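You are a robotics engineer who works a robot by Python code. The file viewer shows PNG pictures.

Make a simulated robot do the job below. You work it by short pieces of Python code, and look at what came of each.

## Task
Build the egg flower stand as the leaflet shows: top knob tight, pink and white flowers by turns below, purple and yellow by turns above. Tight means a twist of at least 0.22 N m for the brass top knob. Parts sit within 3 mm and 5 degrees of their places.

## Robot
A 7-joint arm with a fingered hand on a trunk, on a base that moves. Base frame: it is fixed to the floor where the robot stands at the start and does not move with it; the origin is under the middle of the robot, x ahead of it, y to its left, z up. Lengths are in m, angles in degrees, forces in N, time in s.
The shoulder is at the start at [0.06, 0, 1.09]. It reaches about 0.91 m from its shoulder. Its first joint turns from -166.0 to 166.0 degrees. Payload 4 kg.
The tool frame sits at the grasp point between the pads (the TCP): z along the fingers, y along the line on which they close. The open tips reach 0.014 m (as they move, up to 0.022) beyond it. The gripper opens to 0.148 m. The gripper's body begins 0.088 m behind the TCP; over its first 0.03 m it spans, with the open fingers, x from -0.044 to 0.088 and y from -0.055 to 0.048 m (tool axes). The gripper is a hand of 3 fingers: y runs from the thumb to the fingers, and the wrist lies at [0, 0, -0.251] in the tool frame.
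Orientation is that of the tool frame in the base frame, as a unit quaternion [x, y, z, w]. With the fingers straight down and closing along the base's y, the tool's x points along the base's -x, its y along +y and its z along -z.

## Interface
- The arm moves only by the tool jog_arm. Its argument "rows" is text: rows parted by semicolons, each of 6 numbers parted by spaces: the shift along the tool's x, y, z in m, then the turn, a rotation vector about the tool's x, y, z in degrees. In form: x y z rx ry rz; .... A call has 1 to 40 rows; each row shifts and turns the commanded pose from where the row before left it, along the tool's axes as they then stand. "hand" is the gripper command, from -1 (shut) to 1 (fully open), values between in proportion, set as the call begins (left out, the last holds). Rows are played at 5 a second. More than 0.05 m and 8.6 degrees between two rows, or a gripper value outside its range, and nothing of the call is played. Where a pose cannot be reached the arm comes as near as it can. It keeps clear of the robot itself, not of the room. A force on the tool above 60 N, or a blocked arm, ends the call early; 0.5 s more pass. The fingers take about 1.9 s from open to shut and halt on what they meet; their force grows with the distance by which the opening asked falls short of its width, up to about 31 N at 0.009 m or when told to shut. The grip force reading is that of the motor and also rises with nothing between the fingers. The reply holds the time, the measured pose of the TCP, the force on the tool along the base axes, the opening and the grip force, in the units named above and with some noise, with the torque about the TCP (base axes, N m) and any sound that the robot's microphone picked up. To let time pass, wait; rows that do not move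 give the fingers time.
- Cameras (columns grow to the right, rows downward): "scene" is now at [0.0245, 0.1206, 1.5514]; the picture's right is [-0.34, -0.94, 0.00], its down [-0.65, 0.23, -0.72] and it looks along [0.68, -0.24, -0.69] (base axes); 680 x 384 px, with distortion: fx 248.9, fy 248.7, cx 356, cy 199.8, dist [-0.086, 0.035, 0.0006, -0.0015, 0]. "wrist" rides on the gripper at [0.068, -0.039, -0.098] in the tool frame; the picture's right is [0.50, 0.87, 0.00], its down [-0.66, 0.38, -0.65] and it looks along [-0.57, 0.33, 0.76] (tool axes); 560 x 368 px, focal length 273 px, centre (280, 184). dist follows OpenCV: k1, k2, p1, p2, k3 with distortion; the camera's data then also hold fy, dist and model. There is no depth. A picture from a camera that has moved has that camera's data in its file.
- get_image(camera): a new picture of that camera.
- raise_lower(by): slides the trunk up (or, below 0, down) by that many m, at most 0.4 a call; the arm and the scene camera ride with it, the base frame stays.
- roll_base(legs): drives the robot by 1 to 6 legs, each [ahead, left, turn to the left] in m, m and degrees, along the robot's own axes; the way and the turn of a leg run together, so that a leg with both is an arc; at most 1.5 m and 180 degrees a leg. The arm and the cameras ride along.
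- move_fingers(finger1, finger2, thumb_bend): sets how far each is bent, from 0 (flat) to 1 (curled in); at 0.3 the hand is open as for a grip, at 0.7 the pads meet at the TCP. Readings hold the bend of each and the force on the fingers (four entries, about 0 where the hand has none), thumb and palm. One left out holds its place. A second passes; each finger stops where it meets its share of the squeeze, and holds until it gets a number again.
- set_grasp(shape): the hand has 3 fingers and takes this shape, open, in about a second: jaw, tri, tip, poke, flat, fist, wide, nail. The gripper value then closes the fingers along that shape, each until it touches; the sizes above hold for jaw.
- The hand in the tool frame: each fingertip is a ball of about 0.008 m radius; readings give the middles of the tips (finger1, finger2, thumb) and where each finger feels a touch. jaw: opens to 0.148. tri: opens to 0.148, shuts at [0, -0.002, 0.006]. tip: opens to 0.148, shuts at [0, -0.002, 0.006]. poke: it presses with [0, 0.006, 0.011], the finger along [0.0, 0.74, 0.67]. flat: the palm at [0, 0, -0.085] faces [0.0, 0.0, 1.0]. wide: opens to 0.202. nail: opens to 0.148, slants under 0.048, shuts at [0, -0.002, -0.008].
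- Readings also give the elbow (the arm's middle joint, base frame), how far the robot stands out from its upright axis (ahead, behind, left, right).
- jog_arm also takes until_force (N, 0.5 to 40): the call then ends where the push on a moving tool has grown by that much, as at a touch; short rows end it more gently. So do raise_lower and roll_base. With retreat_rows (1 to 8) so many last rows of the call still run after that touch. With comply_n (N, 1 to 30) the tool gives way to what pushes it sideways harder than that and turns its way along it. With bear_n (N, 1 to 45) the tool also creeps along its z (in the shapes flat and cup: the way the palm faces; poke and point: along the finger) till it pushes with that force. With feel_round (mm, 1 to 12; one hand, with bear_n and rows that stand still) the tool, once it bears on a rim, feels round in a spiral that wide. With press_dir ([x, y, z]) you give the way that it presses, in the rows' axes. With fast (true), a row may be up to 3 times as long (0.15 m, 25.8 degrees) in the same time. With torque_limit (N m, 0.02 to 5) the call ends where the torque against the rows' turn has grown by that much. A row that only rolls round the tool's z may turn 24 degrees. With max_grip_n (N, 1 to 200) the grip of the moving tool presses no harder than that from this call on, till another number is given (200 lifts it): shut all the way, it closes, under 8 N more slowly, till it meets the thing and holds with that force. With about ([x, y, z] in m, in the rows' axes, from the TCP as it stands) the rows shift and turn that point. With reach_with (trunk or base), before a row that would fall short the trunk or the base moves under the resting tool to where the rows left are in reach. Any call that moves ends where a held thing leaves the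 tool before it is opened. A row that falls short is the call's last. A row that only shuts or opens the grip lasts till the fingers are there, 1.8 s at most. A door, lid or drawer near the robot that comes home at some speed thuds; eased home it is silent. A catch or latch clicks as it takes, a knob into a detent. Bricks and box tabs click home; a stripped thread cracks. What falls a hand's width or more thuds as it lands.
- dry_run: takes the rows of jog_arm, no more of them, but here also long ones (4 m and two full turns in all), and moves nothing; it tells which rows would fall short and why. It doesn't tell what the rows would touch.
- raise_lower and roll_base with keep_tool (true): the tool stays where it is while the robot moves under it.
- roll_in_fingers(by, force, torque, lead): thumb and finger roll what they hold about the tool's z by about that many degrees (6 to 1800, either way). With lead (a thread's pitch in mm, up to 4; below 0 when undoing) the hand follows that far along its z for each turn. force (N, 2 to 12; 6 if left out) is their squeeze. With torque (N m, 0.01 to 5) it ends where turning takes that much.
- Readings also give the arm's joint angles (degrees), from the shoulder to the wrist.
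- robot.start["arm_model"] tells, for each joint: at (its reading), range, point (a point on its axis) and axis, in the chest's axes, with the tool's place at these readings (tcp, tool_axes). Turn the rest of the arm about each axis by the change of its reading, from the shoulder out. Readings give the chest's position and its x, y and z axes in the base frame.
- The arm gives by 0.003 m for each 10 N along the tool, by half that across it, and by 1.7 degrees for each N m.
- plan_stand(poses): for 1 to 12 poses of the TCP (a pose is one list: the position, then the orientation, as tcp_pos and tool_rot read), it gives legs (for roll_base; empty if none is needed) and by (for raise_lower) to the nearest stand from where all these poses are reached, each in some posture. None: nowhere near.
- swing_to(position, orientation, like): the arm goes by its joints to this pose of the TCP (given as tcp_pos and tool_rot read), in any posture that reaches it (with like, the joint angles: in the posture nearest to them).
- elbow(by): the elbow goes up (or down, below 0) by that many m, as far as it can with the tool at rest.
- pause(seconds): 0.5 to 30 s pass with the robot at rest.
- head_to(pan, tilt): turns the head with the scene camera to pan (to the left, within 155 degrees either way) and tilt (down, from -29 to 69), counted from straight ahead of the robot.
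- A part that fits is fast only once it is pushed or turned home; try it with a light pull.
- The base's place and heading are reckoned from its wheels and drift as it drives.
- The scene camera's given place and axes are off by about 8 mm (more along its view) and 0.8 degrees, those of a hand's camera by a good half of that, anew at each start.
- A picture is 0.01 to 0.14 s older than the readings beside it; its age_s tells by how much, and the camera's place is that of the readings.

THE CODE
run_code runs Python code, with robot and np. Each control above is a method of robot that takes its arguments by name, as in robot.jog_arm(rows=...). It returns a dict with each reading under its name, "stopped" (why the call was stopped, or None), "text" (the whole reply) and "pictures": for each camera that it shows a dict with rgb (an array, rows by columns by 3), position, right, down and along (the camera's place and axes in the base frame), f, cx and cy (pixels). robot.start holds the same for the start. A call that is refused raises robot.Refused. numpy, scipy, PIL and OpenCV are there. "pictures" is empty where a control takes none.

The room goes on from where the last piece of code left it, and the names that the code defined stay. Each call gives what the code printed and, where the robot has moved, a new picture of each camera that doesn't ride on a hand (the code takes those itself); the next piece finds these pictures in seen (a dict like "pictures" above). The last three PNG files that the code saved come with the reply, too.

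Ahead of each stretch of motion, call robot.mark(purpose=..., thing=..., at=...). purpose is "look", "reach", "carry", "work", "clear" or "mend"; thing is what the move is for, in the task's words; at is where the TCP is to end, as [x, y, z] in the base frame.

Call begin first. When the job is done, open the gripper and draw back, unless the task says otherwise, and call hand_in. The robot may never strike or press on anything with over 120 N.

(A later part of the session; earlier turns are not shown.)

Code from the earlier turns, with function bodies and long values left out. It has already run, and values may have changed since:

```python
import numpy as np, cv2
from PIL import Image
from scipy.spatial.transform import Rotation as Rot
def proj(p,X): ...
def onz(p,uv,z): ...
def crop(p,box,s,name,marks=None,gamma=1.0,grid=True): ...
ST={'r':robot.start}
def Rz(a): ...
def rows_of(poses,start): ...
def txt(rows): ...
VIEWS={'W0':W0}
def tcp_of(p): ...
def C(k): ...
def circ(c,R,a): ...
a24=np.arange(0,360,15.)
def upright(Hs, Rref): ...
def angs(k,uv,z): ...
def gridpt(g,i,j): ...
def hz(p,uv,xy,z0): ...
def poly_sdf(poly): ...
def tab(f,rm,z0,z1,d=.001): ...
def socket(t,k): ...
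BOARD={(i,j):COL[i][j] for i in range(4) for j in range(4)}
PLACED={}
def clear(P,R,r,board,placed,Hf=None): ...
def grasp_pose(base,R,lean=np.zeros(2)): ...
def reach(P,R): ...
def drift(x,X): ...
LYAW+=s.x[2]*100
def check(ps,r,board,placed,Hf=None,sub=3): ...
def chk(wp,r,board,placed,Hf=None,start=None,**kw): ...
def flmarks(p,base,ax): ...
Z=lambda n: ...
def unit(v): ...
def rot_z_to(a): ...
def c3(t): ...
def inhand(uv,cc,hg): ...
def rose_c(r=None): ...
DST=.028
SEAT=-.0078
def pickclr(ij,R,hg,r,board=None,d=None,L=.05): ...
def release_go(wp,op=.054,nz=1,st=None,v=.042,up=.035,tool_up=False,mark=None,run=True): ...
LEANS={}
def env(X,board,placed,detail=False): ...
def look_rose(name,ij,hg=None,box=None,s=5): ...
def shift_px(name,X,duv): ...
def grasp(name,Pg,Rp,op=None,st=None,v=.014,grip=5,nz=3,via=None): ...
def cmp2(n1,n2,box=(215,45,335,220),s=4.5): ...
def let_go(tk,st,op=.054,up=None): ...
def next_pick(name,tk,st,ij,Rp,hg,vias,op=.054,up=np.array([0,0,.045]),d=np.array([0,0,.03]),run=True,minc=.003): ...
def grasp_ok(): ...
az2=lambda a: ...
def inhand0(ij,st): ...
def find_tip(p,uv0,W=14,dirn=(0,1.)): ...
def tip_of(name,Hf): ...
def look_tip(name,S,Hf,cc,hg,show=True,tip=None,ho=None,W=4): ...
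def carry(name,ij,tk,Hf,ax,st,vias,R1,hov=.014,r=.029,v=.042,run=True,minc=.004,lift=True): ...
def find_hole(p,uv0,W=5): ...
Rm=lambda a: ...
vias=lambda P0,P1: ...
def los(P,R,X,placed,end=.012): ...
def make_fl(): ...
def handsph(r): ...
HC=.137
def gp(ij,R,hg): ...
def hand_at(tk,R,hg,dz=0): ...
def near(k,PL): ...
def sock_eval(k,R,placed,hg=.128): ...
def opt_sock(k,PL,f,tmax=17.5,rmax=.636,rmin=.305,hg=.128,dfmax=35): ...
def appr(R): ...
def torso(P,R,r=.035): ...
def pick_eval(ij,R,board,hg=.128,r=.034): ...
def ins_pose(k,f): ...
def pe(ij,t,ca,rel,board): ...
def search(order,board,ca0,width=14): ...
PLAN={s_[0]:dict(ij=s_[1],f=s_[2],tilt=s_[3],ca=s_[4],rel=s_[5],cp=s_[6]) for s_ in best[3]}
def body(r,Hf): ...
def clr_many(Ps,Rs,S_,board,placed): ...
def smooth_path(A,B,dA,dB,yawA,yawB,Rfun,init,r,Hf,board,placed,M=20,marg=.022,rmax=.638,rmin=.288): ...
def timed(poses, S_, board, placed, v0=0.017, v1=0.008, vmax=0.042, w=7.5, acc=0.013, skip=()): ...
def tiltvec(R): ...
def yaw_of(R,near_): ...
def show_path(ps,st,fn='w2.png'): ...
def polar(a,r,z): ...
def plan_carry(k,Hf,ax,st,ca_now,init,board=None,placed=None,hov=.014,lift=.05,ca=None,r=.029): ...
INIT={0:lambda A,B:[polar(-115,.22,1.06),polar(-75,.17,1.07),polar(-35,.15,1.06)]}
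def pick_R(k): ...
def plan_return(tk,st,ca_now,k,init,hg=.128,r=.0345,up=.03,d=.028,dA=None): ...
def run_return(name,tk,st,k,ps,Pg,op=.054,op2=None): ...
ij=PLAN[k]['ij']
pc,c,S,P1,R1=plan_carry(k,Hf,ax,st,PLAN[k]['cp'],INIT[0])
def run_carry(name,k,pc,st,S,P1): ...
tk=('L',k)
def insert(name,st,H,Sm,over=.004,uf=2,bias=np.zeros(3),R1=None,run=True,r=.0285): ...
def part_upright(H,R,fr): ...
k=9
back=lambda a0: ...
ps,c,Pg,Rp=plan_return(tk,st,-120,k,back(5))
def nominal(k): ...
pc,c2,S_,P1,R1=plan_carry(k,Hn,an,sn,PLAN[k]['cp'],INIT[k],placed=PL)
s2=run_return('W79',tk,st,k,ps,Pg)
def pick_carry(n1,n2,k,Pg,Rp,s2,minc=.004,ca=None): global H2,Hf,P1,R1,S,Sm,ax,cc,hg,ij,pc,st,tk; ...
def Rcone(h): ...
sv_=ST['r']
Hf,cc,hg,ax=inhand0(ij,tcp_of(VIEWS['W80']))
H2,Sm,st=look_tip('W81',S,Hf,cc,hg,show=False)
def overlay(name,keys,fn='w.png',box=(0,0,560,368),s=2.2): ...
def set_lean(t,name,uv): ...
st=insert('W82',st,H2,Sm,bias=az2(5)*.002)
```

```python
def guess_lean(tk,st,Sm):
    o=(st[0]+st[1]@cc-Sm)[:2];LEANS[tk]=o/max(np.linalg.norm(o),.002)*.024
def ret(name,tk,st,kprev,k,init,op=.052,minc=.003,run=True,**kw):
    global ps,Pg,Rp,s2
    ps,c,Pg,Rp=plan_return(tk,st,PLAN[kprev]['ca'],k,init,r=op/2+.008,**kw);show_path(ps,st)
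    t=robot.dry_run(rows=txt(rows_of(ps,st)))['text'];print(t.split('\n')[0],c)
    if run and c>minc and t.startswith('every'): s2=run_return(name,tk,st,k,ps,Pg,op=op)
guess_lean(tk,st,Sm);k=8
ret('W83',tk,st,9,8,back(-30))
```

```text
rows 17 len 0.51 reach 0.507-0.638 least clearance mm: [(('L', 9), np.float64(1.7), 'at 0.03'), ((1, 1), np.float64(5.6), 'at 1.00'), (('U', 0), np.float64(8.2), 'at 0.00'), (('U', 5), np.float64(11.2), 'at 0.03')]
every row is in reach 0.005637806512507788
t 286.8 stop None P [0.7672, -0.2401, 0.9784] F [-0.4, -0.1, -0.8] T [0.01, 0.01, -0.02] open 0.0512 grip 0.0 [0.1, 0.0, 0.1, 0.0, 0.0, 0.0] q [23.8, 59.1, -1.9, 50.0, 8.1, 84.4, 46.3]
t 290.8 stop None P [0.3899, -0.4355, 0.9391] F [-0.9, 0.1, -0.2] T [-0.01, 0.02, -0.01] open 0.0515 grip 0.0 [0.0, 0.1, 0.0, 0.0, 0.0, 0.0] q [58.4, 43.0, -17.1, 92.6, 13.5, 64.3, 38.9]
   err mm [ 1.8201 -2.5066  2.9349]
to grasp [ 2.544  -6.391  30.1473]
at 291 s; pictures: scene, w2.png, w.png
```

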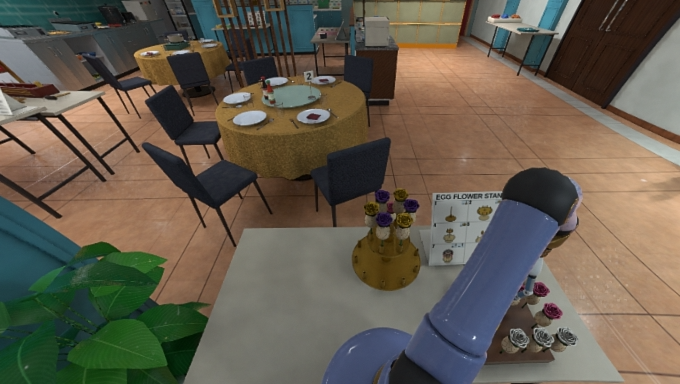

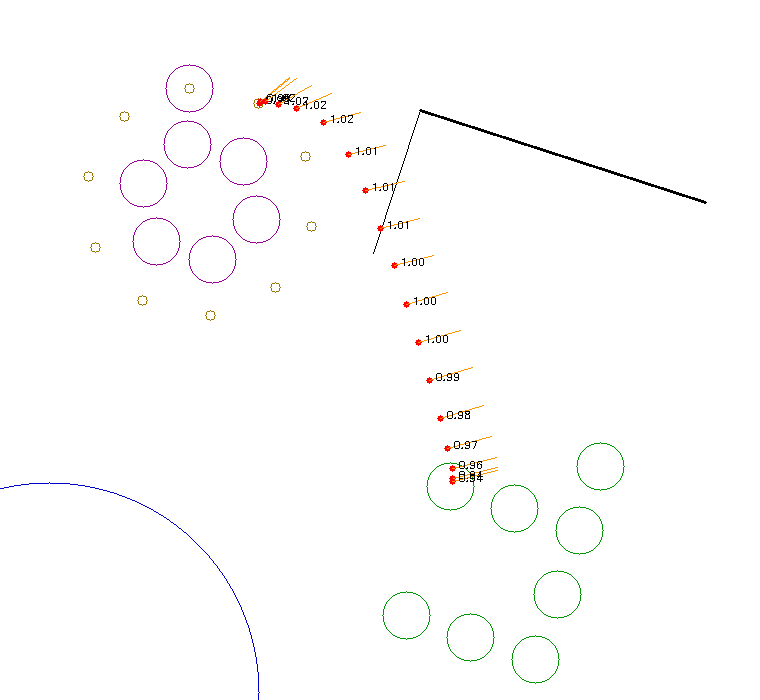

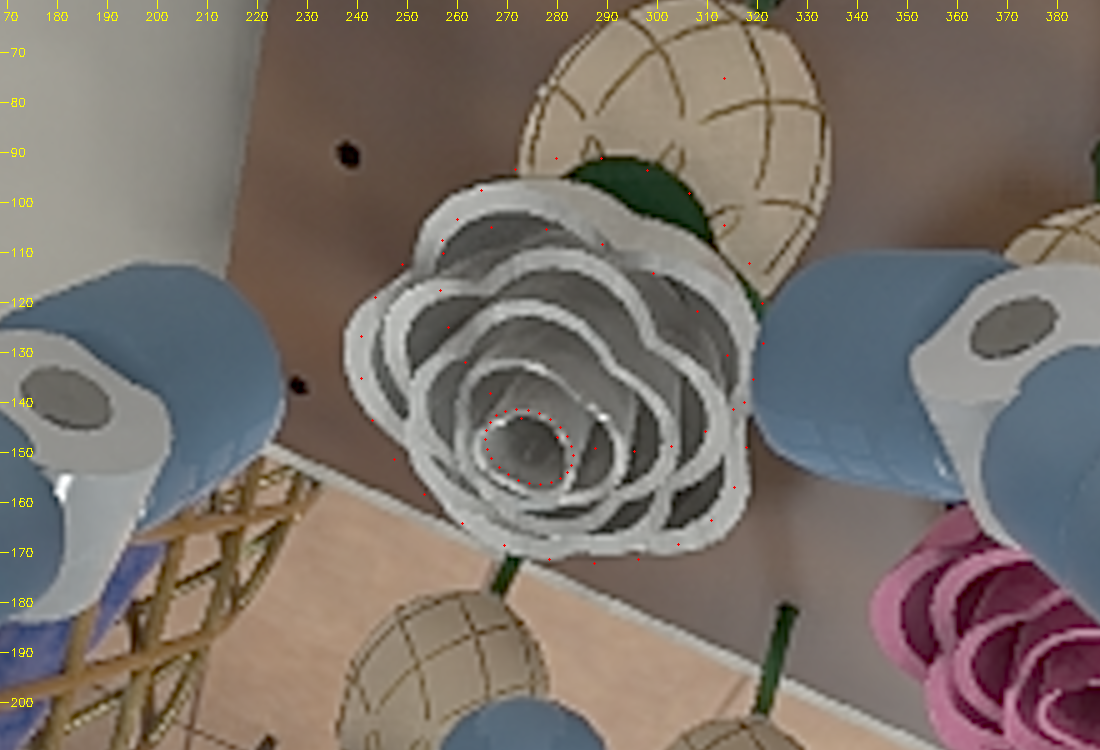

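```python
def best_yaw(k,Hf,R0,ca_now,span=14):
    Ru=upright(Hf,R0);y0=yaw_of(Ru,ca_now);S_=socket('L',k);N=near(k,PLACED);out=[]
    for ca in PLAN[k]['ca']+np.arange(-span,span+1,2.):
        R=Rz(ca-y0)@Ru;Ps=np.array([S_+[0,0,SEAT+dz]-R@Hf[0] for dz in(0,.012,.025,.038,.05)])
        n1,c1=clr_many(Ps[1:],np.array([R]*4),body(.0285,None),{},N);n2,c2=clr_many(Ps[:1],R[None],body(.0325,None),{},N)
        rc=reach(Ps[-1],R);pen=max(0,rc-.64)+max(0,.286-reach(Ps[0],R))
        out.append((min(c1.min(),c2.min(),.011)-pen-abs(ca-PLAN[k]['ca'])*1e-5,ca,n1[c1.min((1,2)).argmin()],round(c1.min()*1e3,1),n2[c2.min((1,2)).argmin()],round(c2.min()*1e3,1)))
    b=max(out);print('yaw',b[1]-PLAN[k]['ca'],b[2:]);return b[1]
def pick_carry(n1,n2,k,Pg,Rp,s2,minc=.003,grab_=True):
    global st,Hf,cc,hg,ax,S,P1,R1,pc,tk,H2,Sm,ij
    ij=PLAN[k]['ij']
    if grab_: st=grasp(n1,Pg,Rp,st=s2)
    assert grasp_ok()
    Hf,cc,hg,ax=inhand0(ij,st);ca=best_yaw(k,Hf,st[1],PLAN[k]['cp'])
    pc,c,S,P1,R1=plan_carry(k,Hf,ax,st,PLAN[k]['cp'],INIT[k],ca=ca);show_path(pc,st)
    t=robot.dry_run(rows=txt(rows_of(pc+[(P1-[0,0,.05],R1)],st)))['text'];print(tiltvec(R1),t.split('\n')[0])
    assert c>minc and t.startswith('every')
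    run_carry(n2,k,pc,st,S,P1);tk=('L',k)
    H2,Sm,st=look_tip(n2,S,Hf,cc,hg);overlay(n2,list(near(k,PLACED)),'w3.png')
INIT[8]=lambda A,B:[np.array([.48,-.38,1.04]),polar(-105,.19,1.05),polar(-80,.15,1.05)]
pick_carry('W84','W85',k,Pg,Rp,s2)
```

```text
t 292.1 stop None P [0.3861, -0.429, 0.9069] F [-0.8, 0.1, 0.5] T [0.01, 0.0, -0.02] open 0.0515 grip 0.0 [0.0, 0.0, 0.1, 0.0, 0.0, 0.1] q [58.8, 45.6, -16.7, 94.5, 14.8, 60.0, 38.7]
   err mm [-0.9288 -0.1806 -1.5979] deg [ 0.0006  0.1506 -0.3461]
t 293.3 stop None P [0.3863, -0.4293, 0.9068] F [0.7, -0.1, 0.8] T [-0.02, -0.04, 0.01] open 0.0404 grip 5.1 [5.2, 4.6, 0.0, 0.1, 4.2, 0.1] q [58.8, 45.5, -16.7, 94.5, 14.9, 59.9, 38.6]
touch [[0.0197, 0.0121, 0.0062], [-0.0193, 0.012, 0.0045], [-0.0008, -0.023, 0.0046]] tips [[0.0248, 0.0141, 0.0059], [-0.0235, 0.0147, 0.0057], [0.0002, -0.0292, 0.0059]]
dR 0.0006 h [0.1192 0.1292 0.1326] lean [ 0.0274 -0.0032]
yaw -4.0 (('U', 5), np.float64(5.7), ('L', 9), np.float64(5.2))
rows 13 len 0.43 reach 0.503-0.607 least clearance mm: [(('U', 5), np.float64(5.6), 'at 1.00'), ('stand', np.float64(11.8), 'at 1.00'), ((1, 2), np.float64(19.2), 'at 0.00'), (('U', 4), np.float64(24.4), 'at 1.00')]
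[  2.6224 -16.7876] every row is in reach
t 296.7 stop None P [0.7117, -0.284, 1.0269] F [-0.5, 0.0, -1.8] T [0.0, -0.02, 0.01] open 0.0414 grip 4.9 [5.1, 4.7, 0.0, 0.0, 3.5, 0.0] q [28.8, 47.8, -10.0, 64.1, 19.6, 82.0, 79.4]
   err mm [-1.4633  0.1912  0.9471] deg [0.2604 0.2836 0.1806] [[0.0197, 0.0117, 0.0061], [-0.0187, 0.0134, 0.0035], [-0.0001, -0.0225, 0.0027]] elbow [0.4771, -0.1647, 1.3521]
W85 tip [323.3327  61.6212] hole [333.6906  51.0348] 3.93 socket-model mm [-0.0562 -1.0023  0.    ] tip-socket mm [-4.0077  6.1087 14.9505] tip-model [-4.0639  5.1063 14.9505] axis [ 0.0217 -0.028   0.9994]
at 297 s; pictures: scene, w2.png, w.png, w3.png
```

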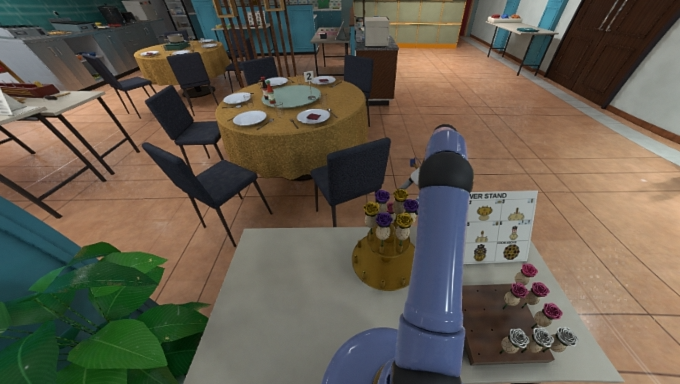

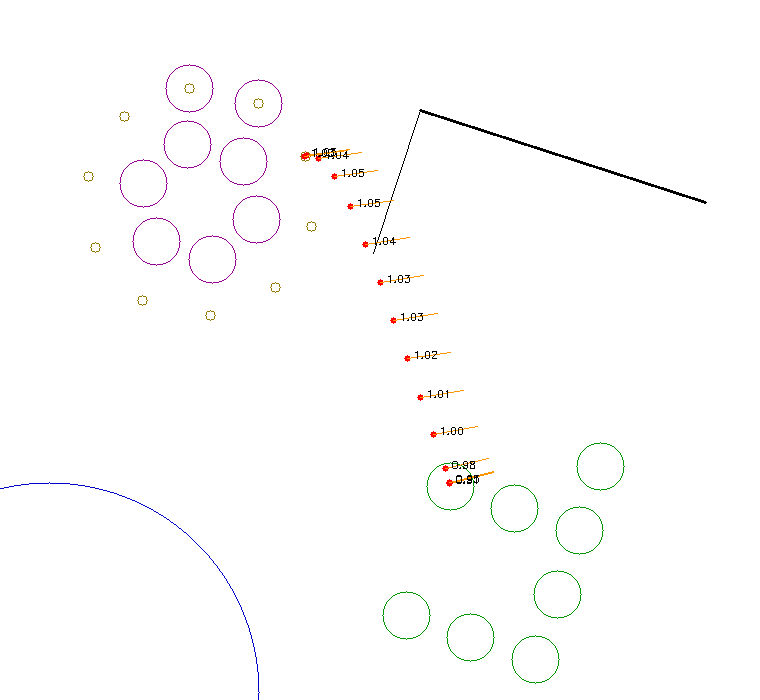

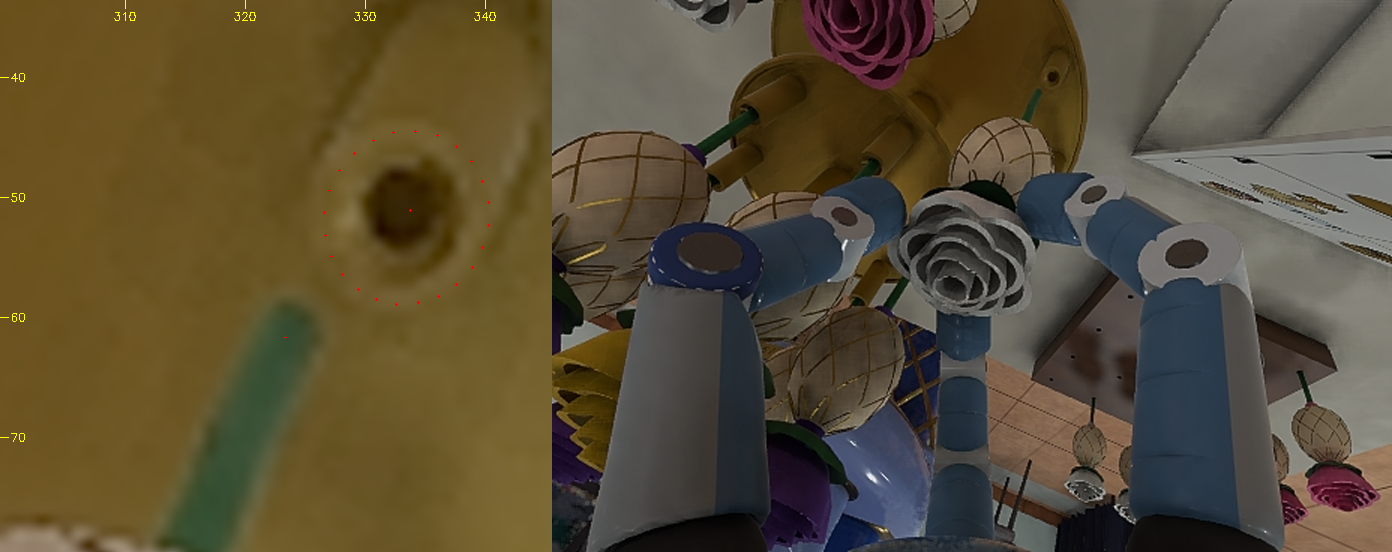

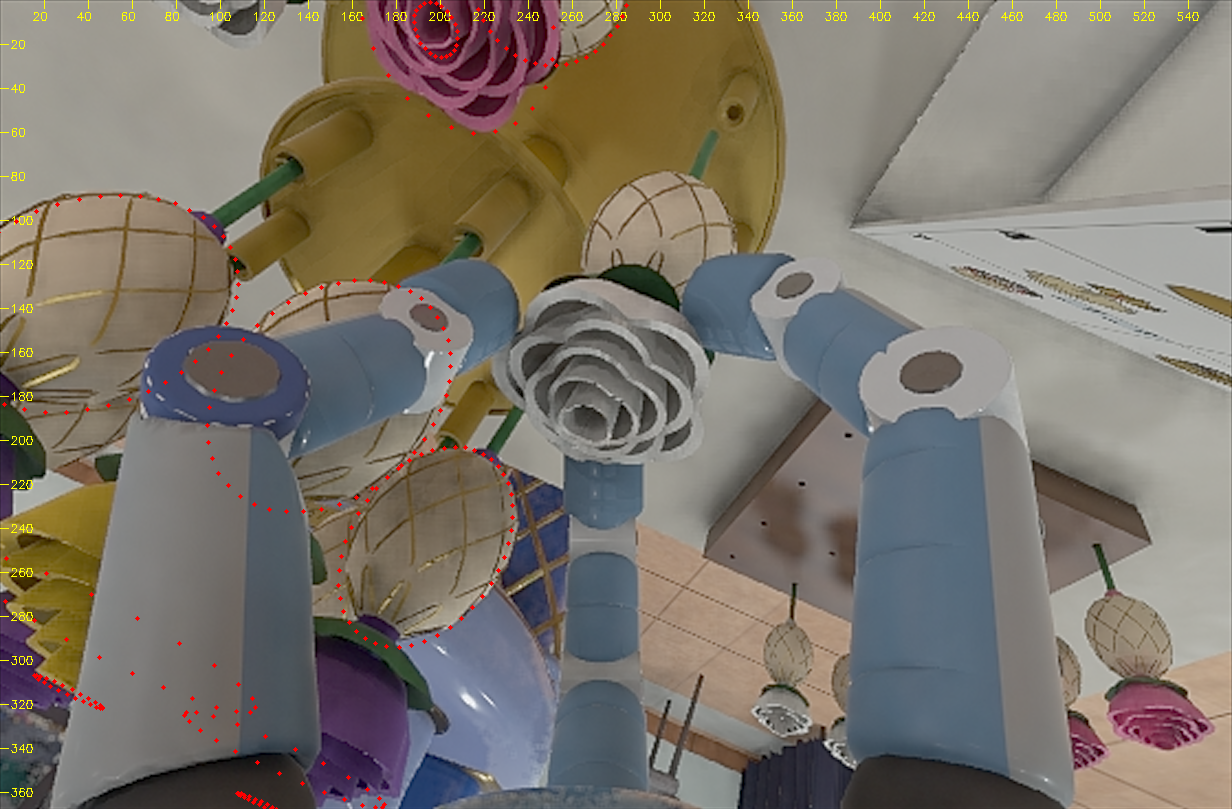

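```python
H2,Sm,st=look_tip('W85',S,Hf,cc,hg,show=False,ho=np.array([333.1,50.9]))
bias=az2(-35)*.0025
for fr in(0,.4): insert('W86',st,H2,Sm,bias=bias,R1=part_upright(H2,st[1],fr),run=False)
st=insert('W86',st,H2,Sm,bias=bias,R1=part_upright(H2,st[1],.25));cmp2('W85','W86',box=(230,30,350,220))
```

```text
W85 tip [323.3327  61.6212] hole [333.1  50.9] 0 socket-model mm [ 0.0196 -0.453   0.    ] tip-socket mm [-4.0836  5.5593 14.9505] tip-model [-4.0639  5.1063 14.9505] axis [ 0.0217 -0.028   0.9994]
hand clearance on the way in [(('L', 9), np.float64(4.8), 11), (('U', 5), np.float64(9.0), 0), ('stand', np.float64(25.2), 11)]
hand clearance on the way in [(('L', 9), np.float64(4.8), 11), (('U', 5), np.float64(7.6), 0), ('stand', np.float64(25.2), 11)]
hand clearance on the way in [(('L', 9), np.float64(4.8), 11), (('U', 5), np.float64(8.1), 0), ('stand', np.float64(25.2), 11)]
t 299.9 stop stopped in row 12: the force on the tool changed by as much as was asked; the commanded pose now lies on the row's line, as far along as the tool got P [0.7159, -0.2846, 0.9764] F [1.0, -0.5, -1.1] T [-0.06, -0.01, 0.02] open 0.0427 grip 5.1 [5.6, 4.6, 0.0, 0.1, 3.1, 0.0] q [28.9, 51.4, -9.7, 66.6, 20.4, 75.6, 77.6]
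h0-socket mm [ 1.1266  1.7561 -7.3797] (seated: -7.8) rose offset [ 2.8759 -1.084 ] [[0.0191, 0.0114, 0.0053], [-0.0191, 0.0135, 0.004], [-0.001, -0.0231, 0.0018]]
at 300 s; pictures: scene, w.png
```

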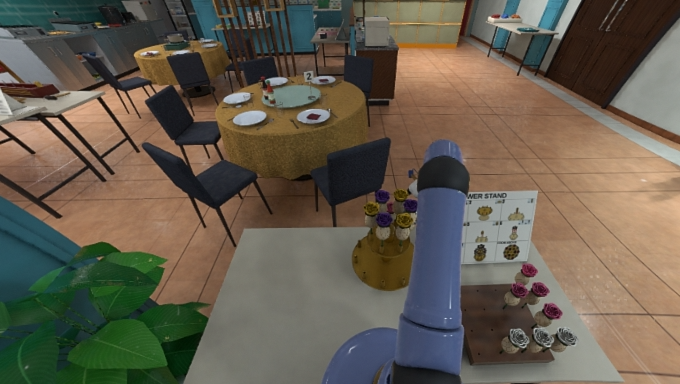

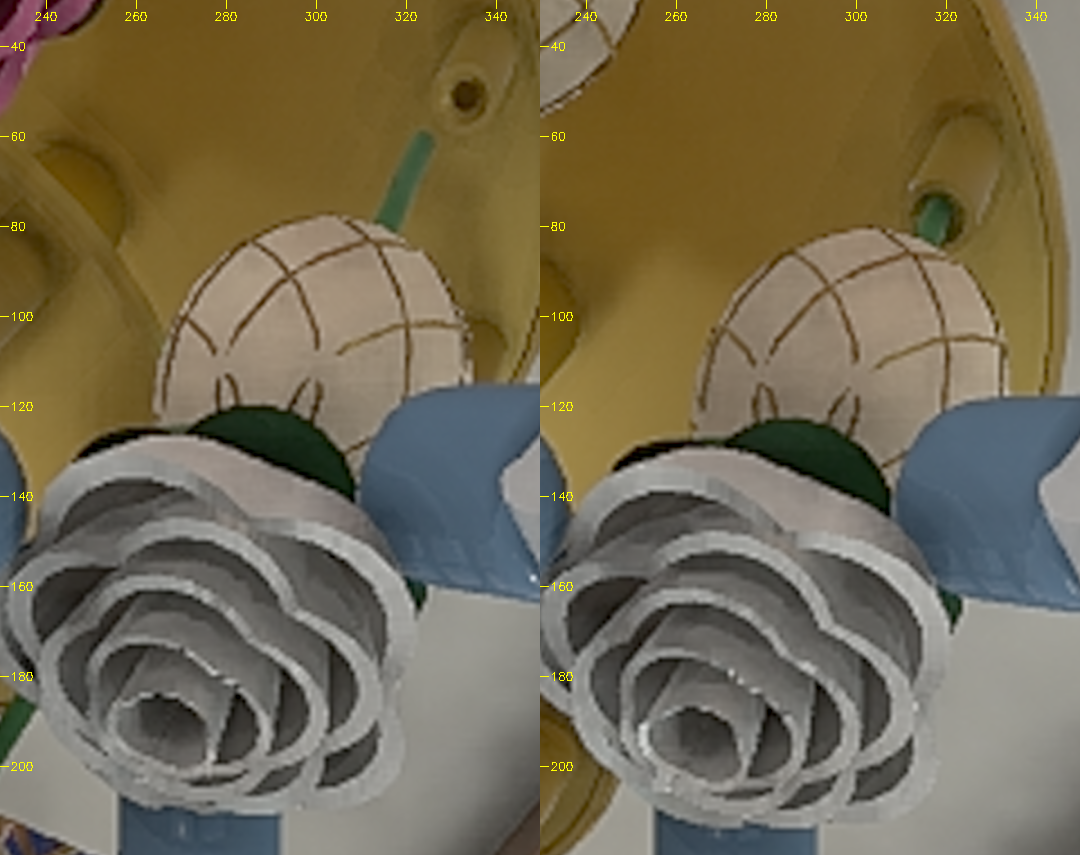

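```python
guess_lean(tk,st,Sm);k=7
for op in(.048,.050,.052): print(op,clear(st[0],st[1],op/2+.008,{},PLACED))
print(ST['r']['fingertips'])
ret('W87',tk,st,8,7,back(-66),op=.050,minc=.0015)
```

```text
0.048 (np.float64(0.0038540353353824722), ('L', 9), 26)
0.05 (np.float64(0.003269593795499454), ('L', 9), 26)
0.052 (np.float64(0.002723019539448807), ('L', 9), 26)
[[0.0241, 0.015, 0.0047], [-0.0234, 0.0137, 0.0055], [-0.0001, -0.0279, 0.0057]]
rows 15 len 0.48 reach 0.560-0.605 least clearance mm: [(('L', 8), np.float64(0.6), 'at 0.03'), (('L', 9), np.float64(3.3), 'at 0.00'), ((1, 2), np.float64(5.7), 'at 1.00'), (('U', 5), np.float64(10.9), 'at 0.03')]
every row is in reach 0.0032695937954993707
t 301.2 stop None P [0.7158, -0.2845, 0.9766] F [0.3, 0.0, -0.4] T [0.0, -0.02, -0.01] open 0.0487 grip 0.0 [0.0, 0.0, 0.0, 0.0, 0.0, 0.1] q [29.0, 51.5, -9.7, 66.5, 20.5, 75.7, 77.6]
t 304.7 stop None P [0.366, -0.4976, 0.9354] F [-1.1, 0.2, -0.5] T [0.02, -0.04, -0.01] open 0.0493 grip 0.0 [0.0, 0.0, 0.1, 0.0, 0.1, 0.1] q [64.9, 50.2, -14.9, 78.1, 9.8, 70.3, 19.6]
   err mm [-0.6401 -0.3674 -0.7741]
to grasp [ 1.0338 -3.5703 27.2589]
at 305 s; pictures: scene, w2.png, w.png
```

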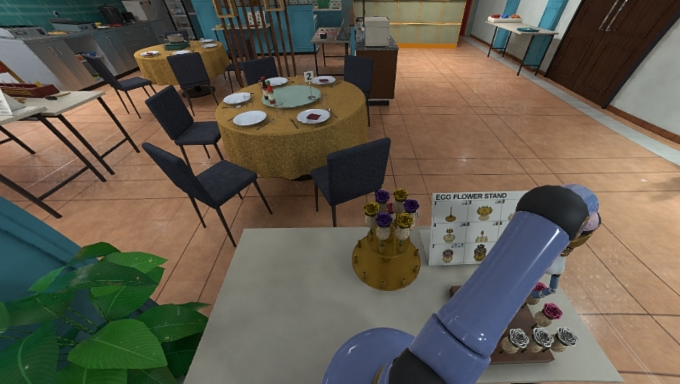

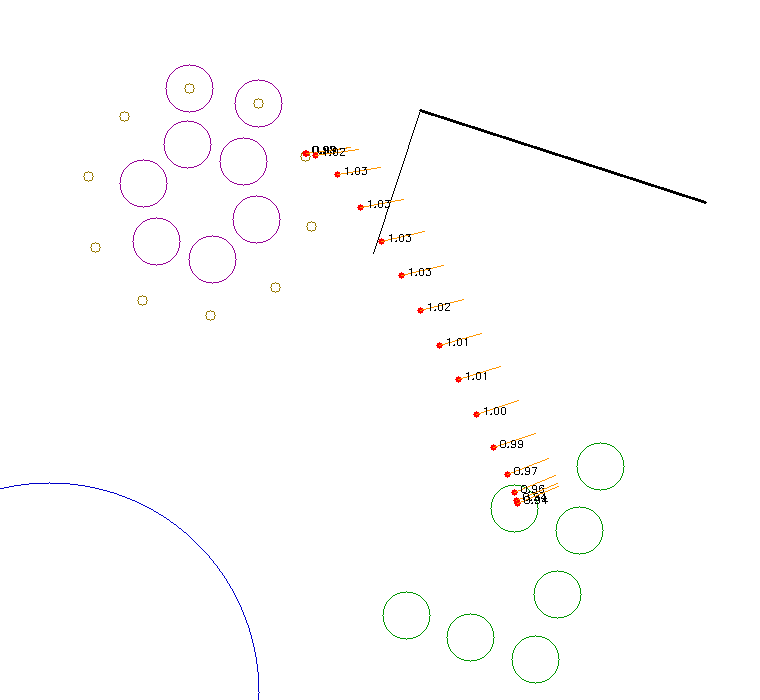

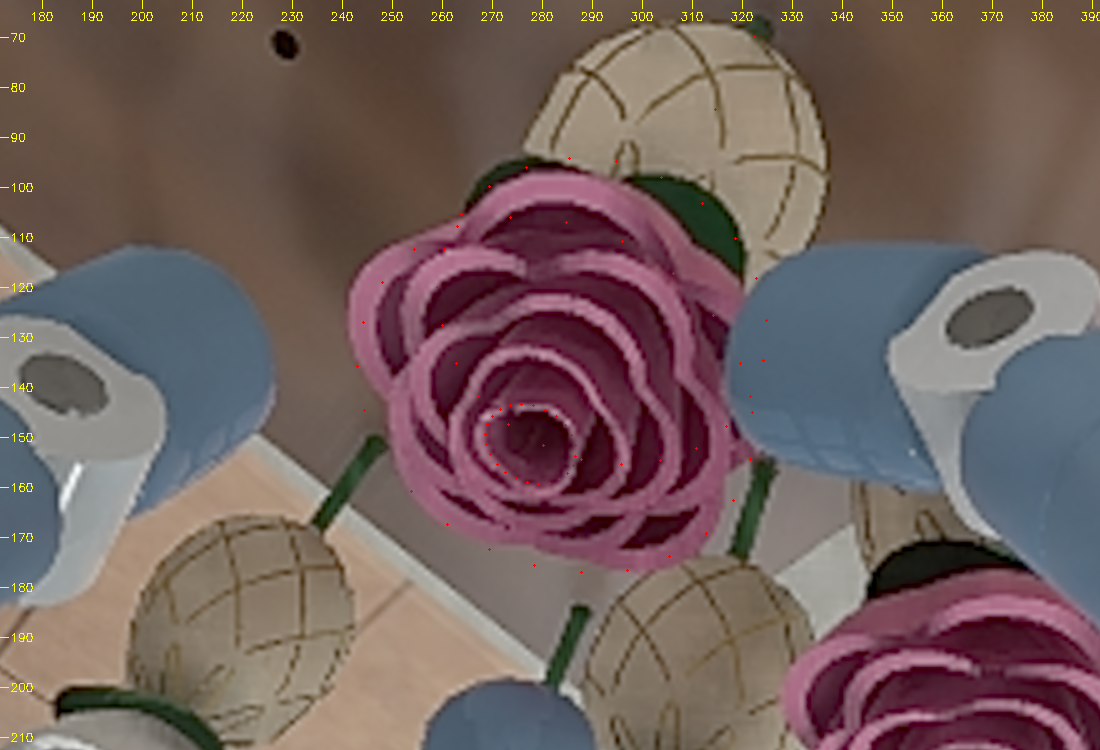

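```python
def plan_carry(k,Hf,ax,st,ca_now,init,board=None,placed=None,hov=.014,lift=.05,ca=None,r=.029):
    p=PLAN[k];board=BOARD if board is None else board;placed=PLACED if placed is None else placed;B={a:b for a,b in board.items() if a!=p['ij']}
    P0,R0=st;Ru=upright(Hf,R0);y0=yaw_of(Ru,ca_now);ca=p['ca'] if ca is None else ca;dq=Rot.from_matrix(R0@Ru.T).as_rotvec()
    Rfun=lambda y,u:Rz(y-y0)@Rot.from_rotvec(dq*max(0,1-u*4)).as_matrix()@Ru
    R1=Rfun(ca,1);S=socket('L',k);P1=S+[0,0,DST+hov]-R1@Hf[0]+np.r_[unit(tiltvec(R1)),0]*.0035    # the flower eases toward the hand's axis
    dB=unit(az2(LYAW+36*k)*.35+[0,0,1]);A=P0+ax*lift;Bp=P1+dB*.008
    ps=smooth_path(A,Bp,ax,-unit(az2(LYAW+36*k)*.7+[0,0,1]),y0,ca,Rfun,init(A,Bp),r,Hf,B,placed,M=22)
    pre=[(P0+ax*.008,R0),(P0+ax*.021,R0)] if lift>.03 else []
    ps,c=timed((pre[-1:] if pre else [st])+(ps if lift>0 else ps[1:])+[(P1,R1)],body(r,Hf),B,placed,v0=.025 if pre else .017,v1=.006,skip=['table'])
    return pre+ps,c,S,P1,R1
INIT[7]=lambda A,B:[A+[.02,.03,.07],np.array([.5,-.4,1.05]),polar(-112,.17,1.05)]
st=grasp('W88',Pg,Rp,op=.054,st=s2)
pick_carry('W88','W89',k,Pg,Rp,s2,grab_=False)
```

```text
t 305.7 stop None P [0.3653, -0.495, 0.9083] F [0.2, -0.6, 0.5] T [-0.02, 0.0, 0.03] open 0.0531 grip 0.1 [0.0, 0.1, 0.0, 0.1, 0.0, 0.0] q [64.4, 52.4, -14.9, 79.3, 9.7, 66.7, 19.6]
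   err mm [ 0.2549 -1.6401 -0.1891] deg [-0.2543  0.4471  0.2289]
t 307.1 stop None P [0.3651, -0.495, 0.9085] F [0.3, 0.7, -0.7] T [0.05, 0.0, 0.01] open 0.0404 grip 4.8 [4.5, 3.8, 0.0, 0.0, 4.8, 0.0] q [64.4, 52.4, -14.8, 79.3, 9.8, 66.7, 19.6]
touch [[0.0213, 0.0131, 0.0065], [-0.0191, 0.0111, 0.0045], [0.0007, -0.0222, 0.0062]] tips [[0.0274, 0.0158, 0.0062], [-0.0243, 0.0134, 0.0062], [0.0, -0.0281, 0.0067]]
dR 0.0006 h [0.1211 0.1301 0.1333] lean [ 0.0469 -0.0084]
yaw -6.0 (('U', 4), np.float64(11.0), ('U', 4), np.float64(12.8))
rows 13 len 0.40 reach 0.502-0.558 least clearance mm: [('stand', np.float64(11.8), 'at 1.00'), (('U', 4), np.float64(12.8), 'at 1.00'), (('U', 5), np.float64(19.5), 'at 0.99'), ((1, 3), np.float64(22.7), 'at 0.01')]
[ -8.1889 -13.3652] every row is in reach
t 310.5 stop None P [0.6394, -0.2916, 1.0283] F [0.0, 0.0, -0.4] T [-0.02, 0.0, 0.02] open 0.0399 grip 5.4 [4.6, 3.7, 0.0, 0.0, 4.4, 0.1] q [30.3, 30.6, -14.8, 94.8, 26.2, 61.5, 90.0]
   err mm [-1.7178  0.4761  0.2915] deg [-0.194  -0.069   0.0969] [[0.0217, 0.013, 0.0065], [-0.019, 0.0116, 0.0051], [0.0013, -0.023, 0.0059]] elbow [0.4069, -0.1357, 1.4233]
W89 tip [325.6692  71.9618] hole [325.386   62.4182] 3.15 socket-model mm [-1.0851 -1.4477  0.    ] tip-socket mm [-4.4413 -1.155  15.0058] tip-model [-5.5264 -2.6026 15.0058] axis [0.0147 0.0018 0.9999]
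at 310 s; pictures: scene, w2.png, w.png, w3.png
```

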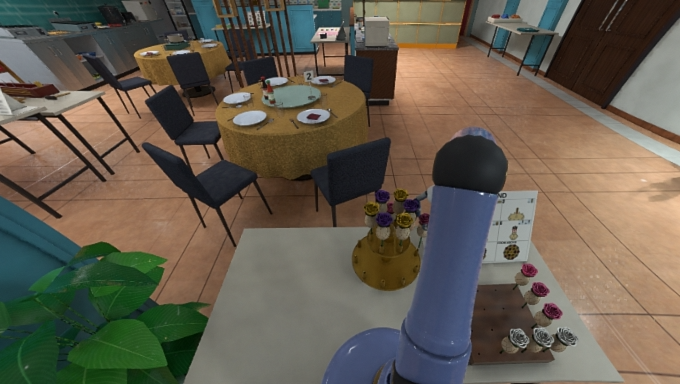

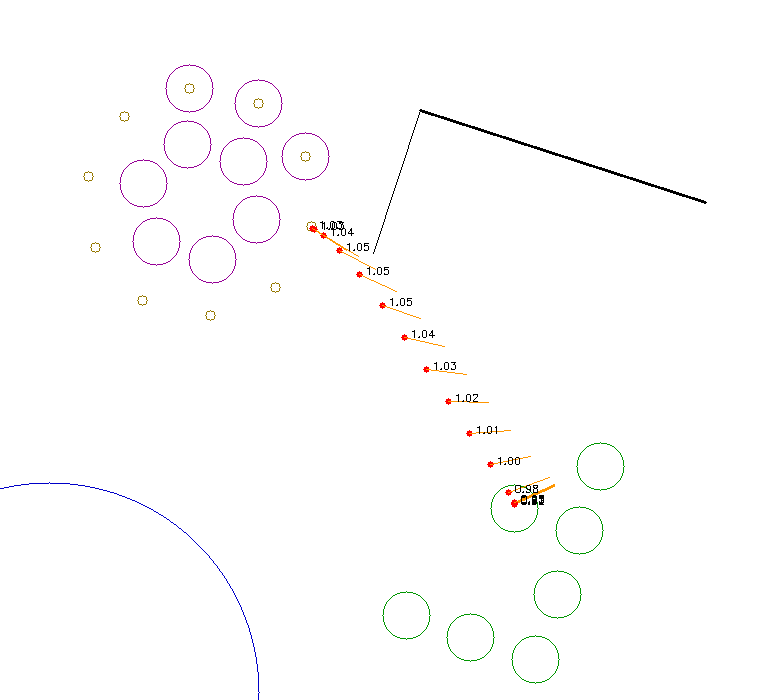

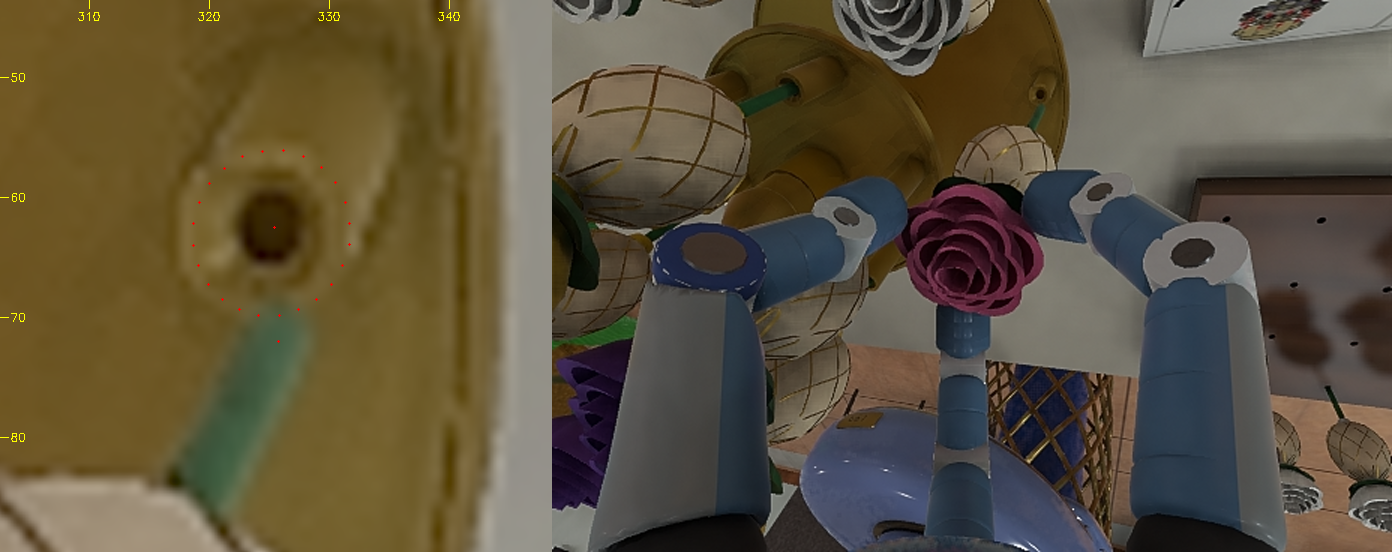

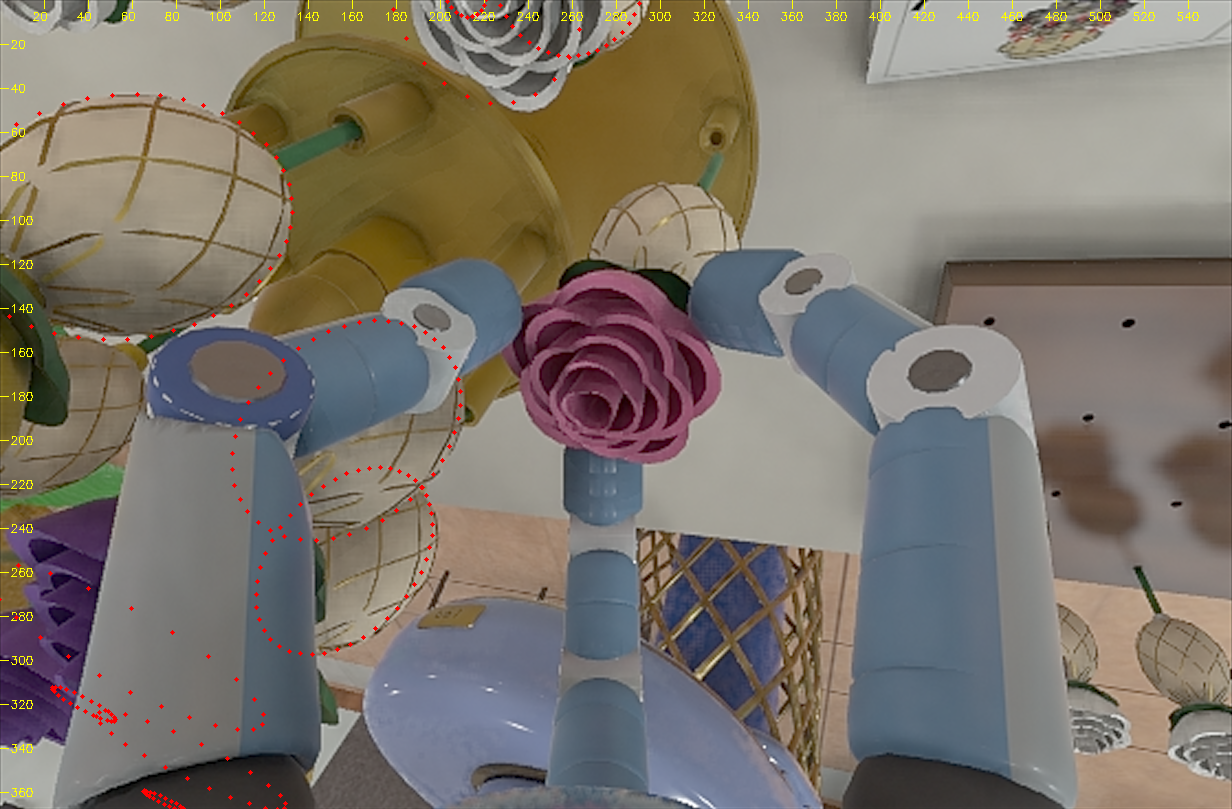

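```python
H2,Sm,st=look_tip('W89',S,Hf,cc,hg,show=False,ho=np.array([325.0,62.4]))
st=insert('W90',st,H2,Sm,bias=az2(-55)*.0025,R1=part_upright(H2,st[1],.25));cmp2('W89','W90',box=(230,30,350,220))
```

```text
W89 tip [325.6692  71.9618] hole [325.   62.4] 0 socket-model mm [-0.9281 -1.1146  0.    ] tip-socket mm [-4.5982 -1.488  15.0058] tip-model [-5.5264 -2.6026 15.0058] axis [0.0147 0.0018 0.9999]
hand clearance on the way in [(('L', 8), np.float64(12.0), 11), (('U', 4), np.float64(12.2), 0), (('U', 5), np.float64(17.1), 1)]
t 313.6 stop stopped in row 12: the force on the tool changed by as much as was asked; the commanded pose now lies on the row's line, as far along as the tool got P [0.643, -0.2931, 0.9784] F [-0.1, -0.1, -0.5] T [0.0, -0.02, 0.0] open 0.0409 grip 5.4 [5.4, 3.7, 0.1, 0.0, 4.8, 0.1] q [31.0, 35.4, -13.7, 96.5, 28.7, 55.4, 87.0]
h0-socket mm [ 0.2515 -2.8035 -7.1464] (seated: -7.8) rose offset [ 1.9736 -2.5358] [[0.0214, 0.0131, 0.0047], [-0.0187, 0.011, 0.0045], [0.0017, -0.0222, 0.0046]]
at 314 s; pictures: scene, w.png
```

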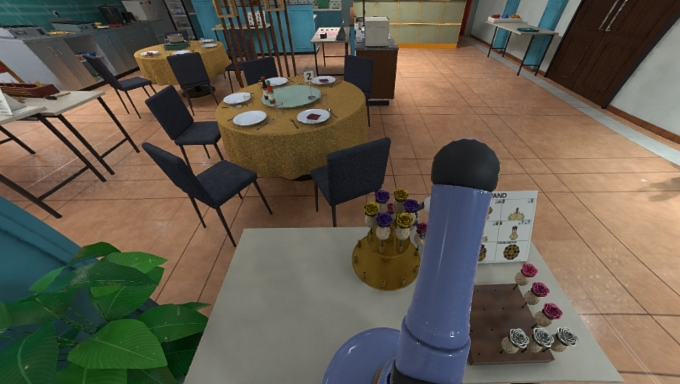

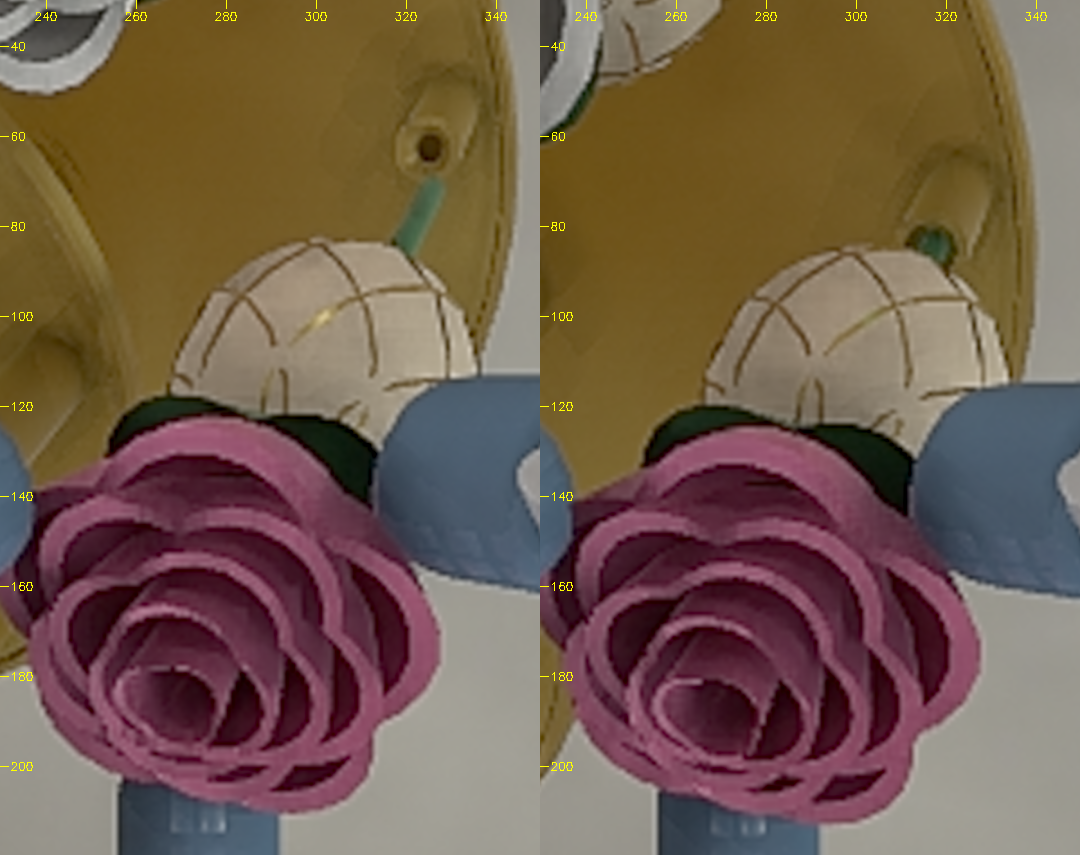

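```python
guess_lean(tk,st,Sm);k=6
ret('W91',tk,st,7,6,lambda A,B:[A+[-.04,-.04,.02],(A+B)/2+[0,0,.04],B+[.02,.0,.05]],op=.054)
```

```text
rows 16 len 0.55 reach 0.481-0.554 least clearance mm: [(('L', 7), np.float64(1.5), 'at 0.03'), ((3, 3), np.float64(7.0), 'at 1.00'), (('L', 8), np.float64(9.8), 'at 0.00'), (('U', 4), np.float64(16.2), 'at 0.00')]
every row is in reach 0.007036199842477985
t 315.5 stop None P [0.643, -0.2931, 0.9788] F [-0.2, -0.4, -0.3] T [-0.01, -0.01, 0.01] open 0.0534 grip 0.0 [0.0, 0.0, 0.0, 0.1, 0.0, 0.0] q [31.0, 35.4, -13.7, 96.5, 28.7, 55.5, 87.0]
t 319.3 stop None P [0.212, -0.5182, 0.9326] F [0.2, 0.2, 0.7] T [-0.01, -0.01, -0.03] open 0.0523 grip 0.0 [0.0, 0.0, 0.0, 0.0, 0.0, 0.0] q [80.1, 52.0, -27.0, 79.2, 28.3, 71.5, 45.9]
   err mm [-1.1429 -0.5006 -3.5872]
to grasp [-2.95   -4.514  24.7321]
at 319 s; pictures: scene, w2.png, w.png
```

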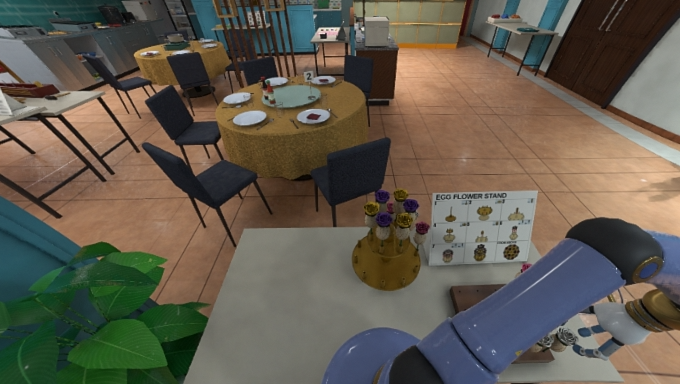

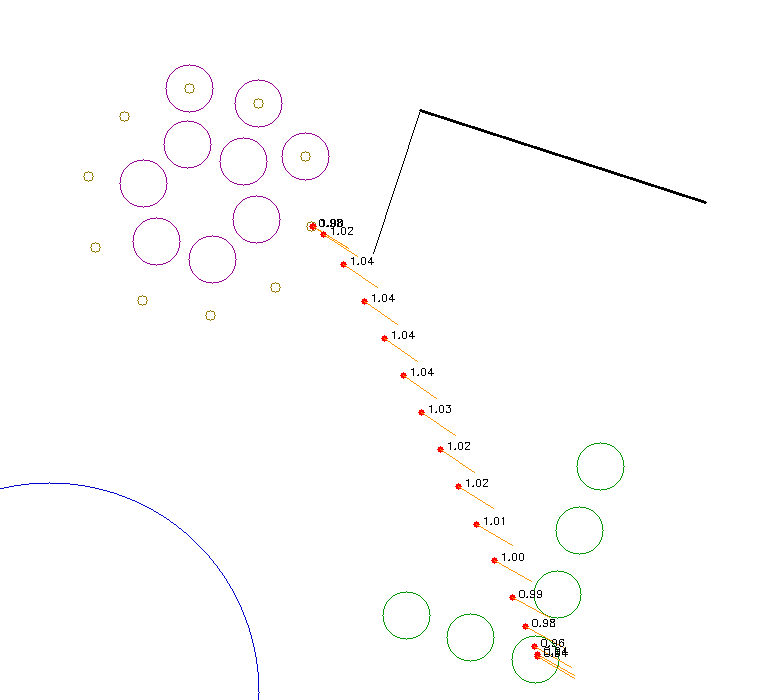

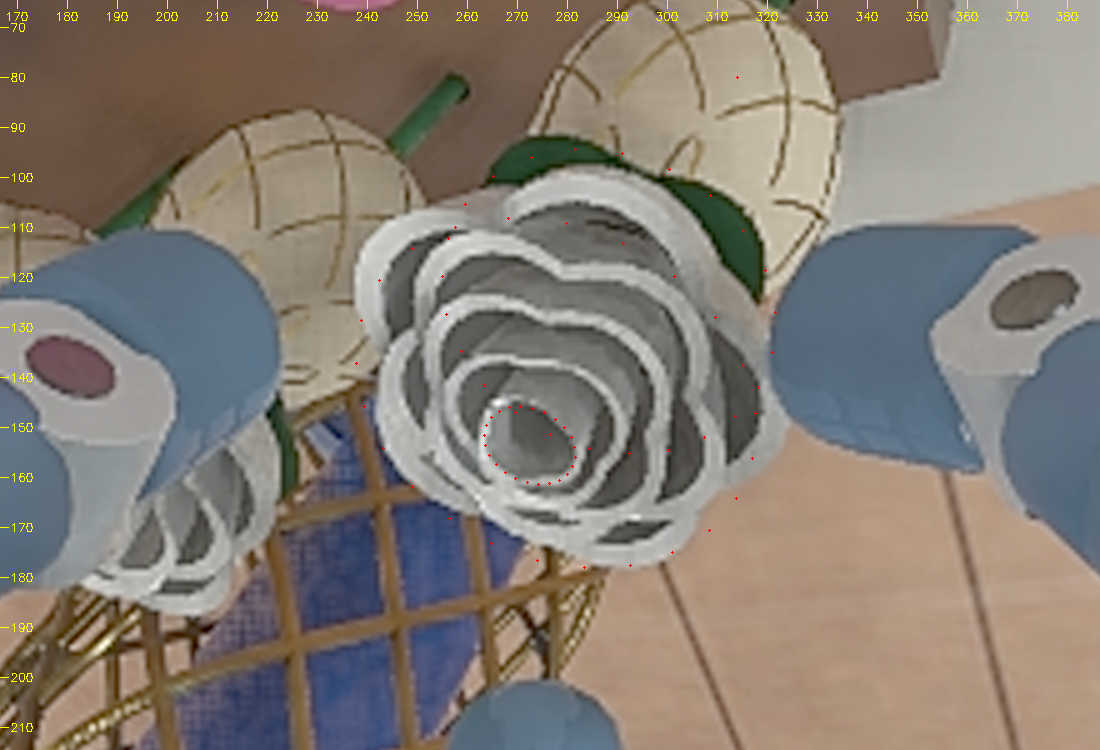

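```python
INIT[6]=lambda A,B:[A+[.01,.015,.09],np.array([.36,-.42,1.09]),polar(-138,.19,1.06)]
pick_carry('W92','W93',k,Pg,Rp,s2)
```

```text
t 320.4 stop None P [0.2164, -0.5143, 0.9095] F [-1.2, -0.2, -0.3] T [0.0, 0.03, 0.02] open 0.0523 grip 0.1 [0.0, 0.0, 0.1, 0.0, 0.1, 0.0] q [79.7, 53.9, -26.5, 80.5, 28.9, 68.6, 45.8]
   err mm [ 1.2455 -0.0736  1.0237] deg [0.2681 0.1293 0.164 ]
t 321.7 stop None P [0.2161, -0.5141, 0.9094] F [0.5, -0.2, -0.4] T [0.0, -0.01, -0.01] open 0.0412 grip 4.6 [4.5, 4.0, 0.0, 0.0, 4.7, 0.0] q [79.7, 53.8, -26.5, 80.6, 29.0, 68.4, 45.7]
touch [[0.0216, 0.0132, 0.006], [-0.0196, 0.012, 0.0041], [0.0, -0.0214, 0.0047]] tips [[0.0265, 0.0144, 0.0057], [-0.0241, 0.015, 0.0063], [-0.0003, -0.0265, 0.0059]]
dR 0.0004 h [0.1215 0.1313 0.1343] lean [ 0.0296 -0.0114]
yaw -6.0 (('U', 4), np.float64(8.7), ('U', 4), np.float64(8.0))
rows 16 len 0.53 reach 0.396-0.554 least clearance mm: [('stand', np.float64(11.8), 'at 1.00'), (('U', 4), np.float64(13.3), 'at 1.00'), ((2, 3), np.float64(20.6), 'at 0.00'), ((3, 2), np.float64(21.8), 'at 0.23')]
[-15.3573  -7.1526] every row is in reach
t 325.8 stop None P [0.5839, -0.2545, 1.03] F [0.6, -0.4, -0.9] T [-0.03, 0.0, 0.0] open 0.0408 grip 4.9 [4.8, 3.9, 0.0, 0.1, 3.6, 0.0] q [24.5, 15.6, -20.6, 119.2, 30.9, 44.3, 123.6]
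   err mm [2.1296 1.3105 1.7818] deg [ 0.0726  0.2283 -0.0534] [[0.0219, 0.0137, 0.0062], [-0.0191, 0.0117, 0.0043], [0.0006, -0.0211, 0.0049]] elbow [0.3473, -0.0891, 1.4669]
W93 tip [325.1884  64.7753] hole [332.0772  55.4539] 3.73 socket-model mm [-1.4699 -1.3111  0.    ] tip-socket mm [ 1.9933  3.9884 15.3998] tip-model [ 0.5233  2.6773 15.3998] axis [-0.0151 -0.0211  0.9997]
at 326 s; pictures: scene, w2.png, w.png, w3.png
```

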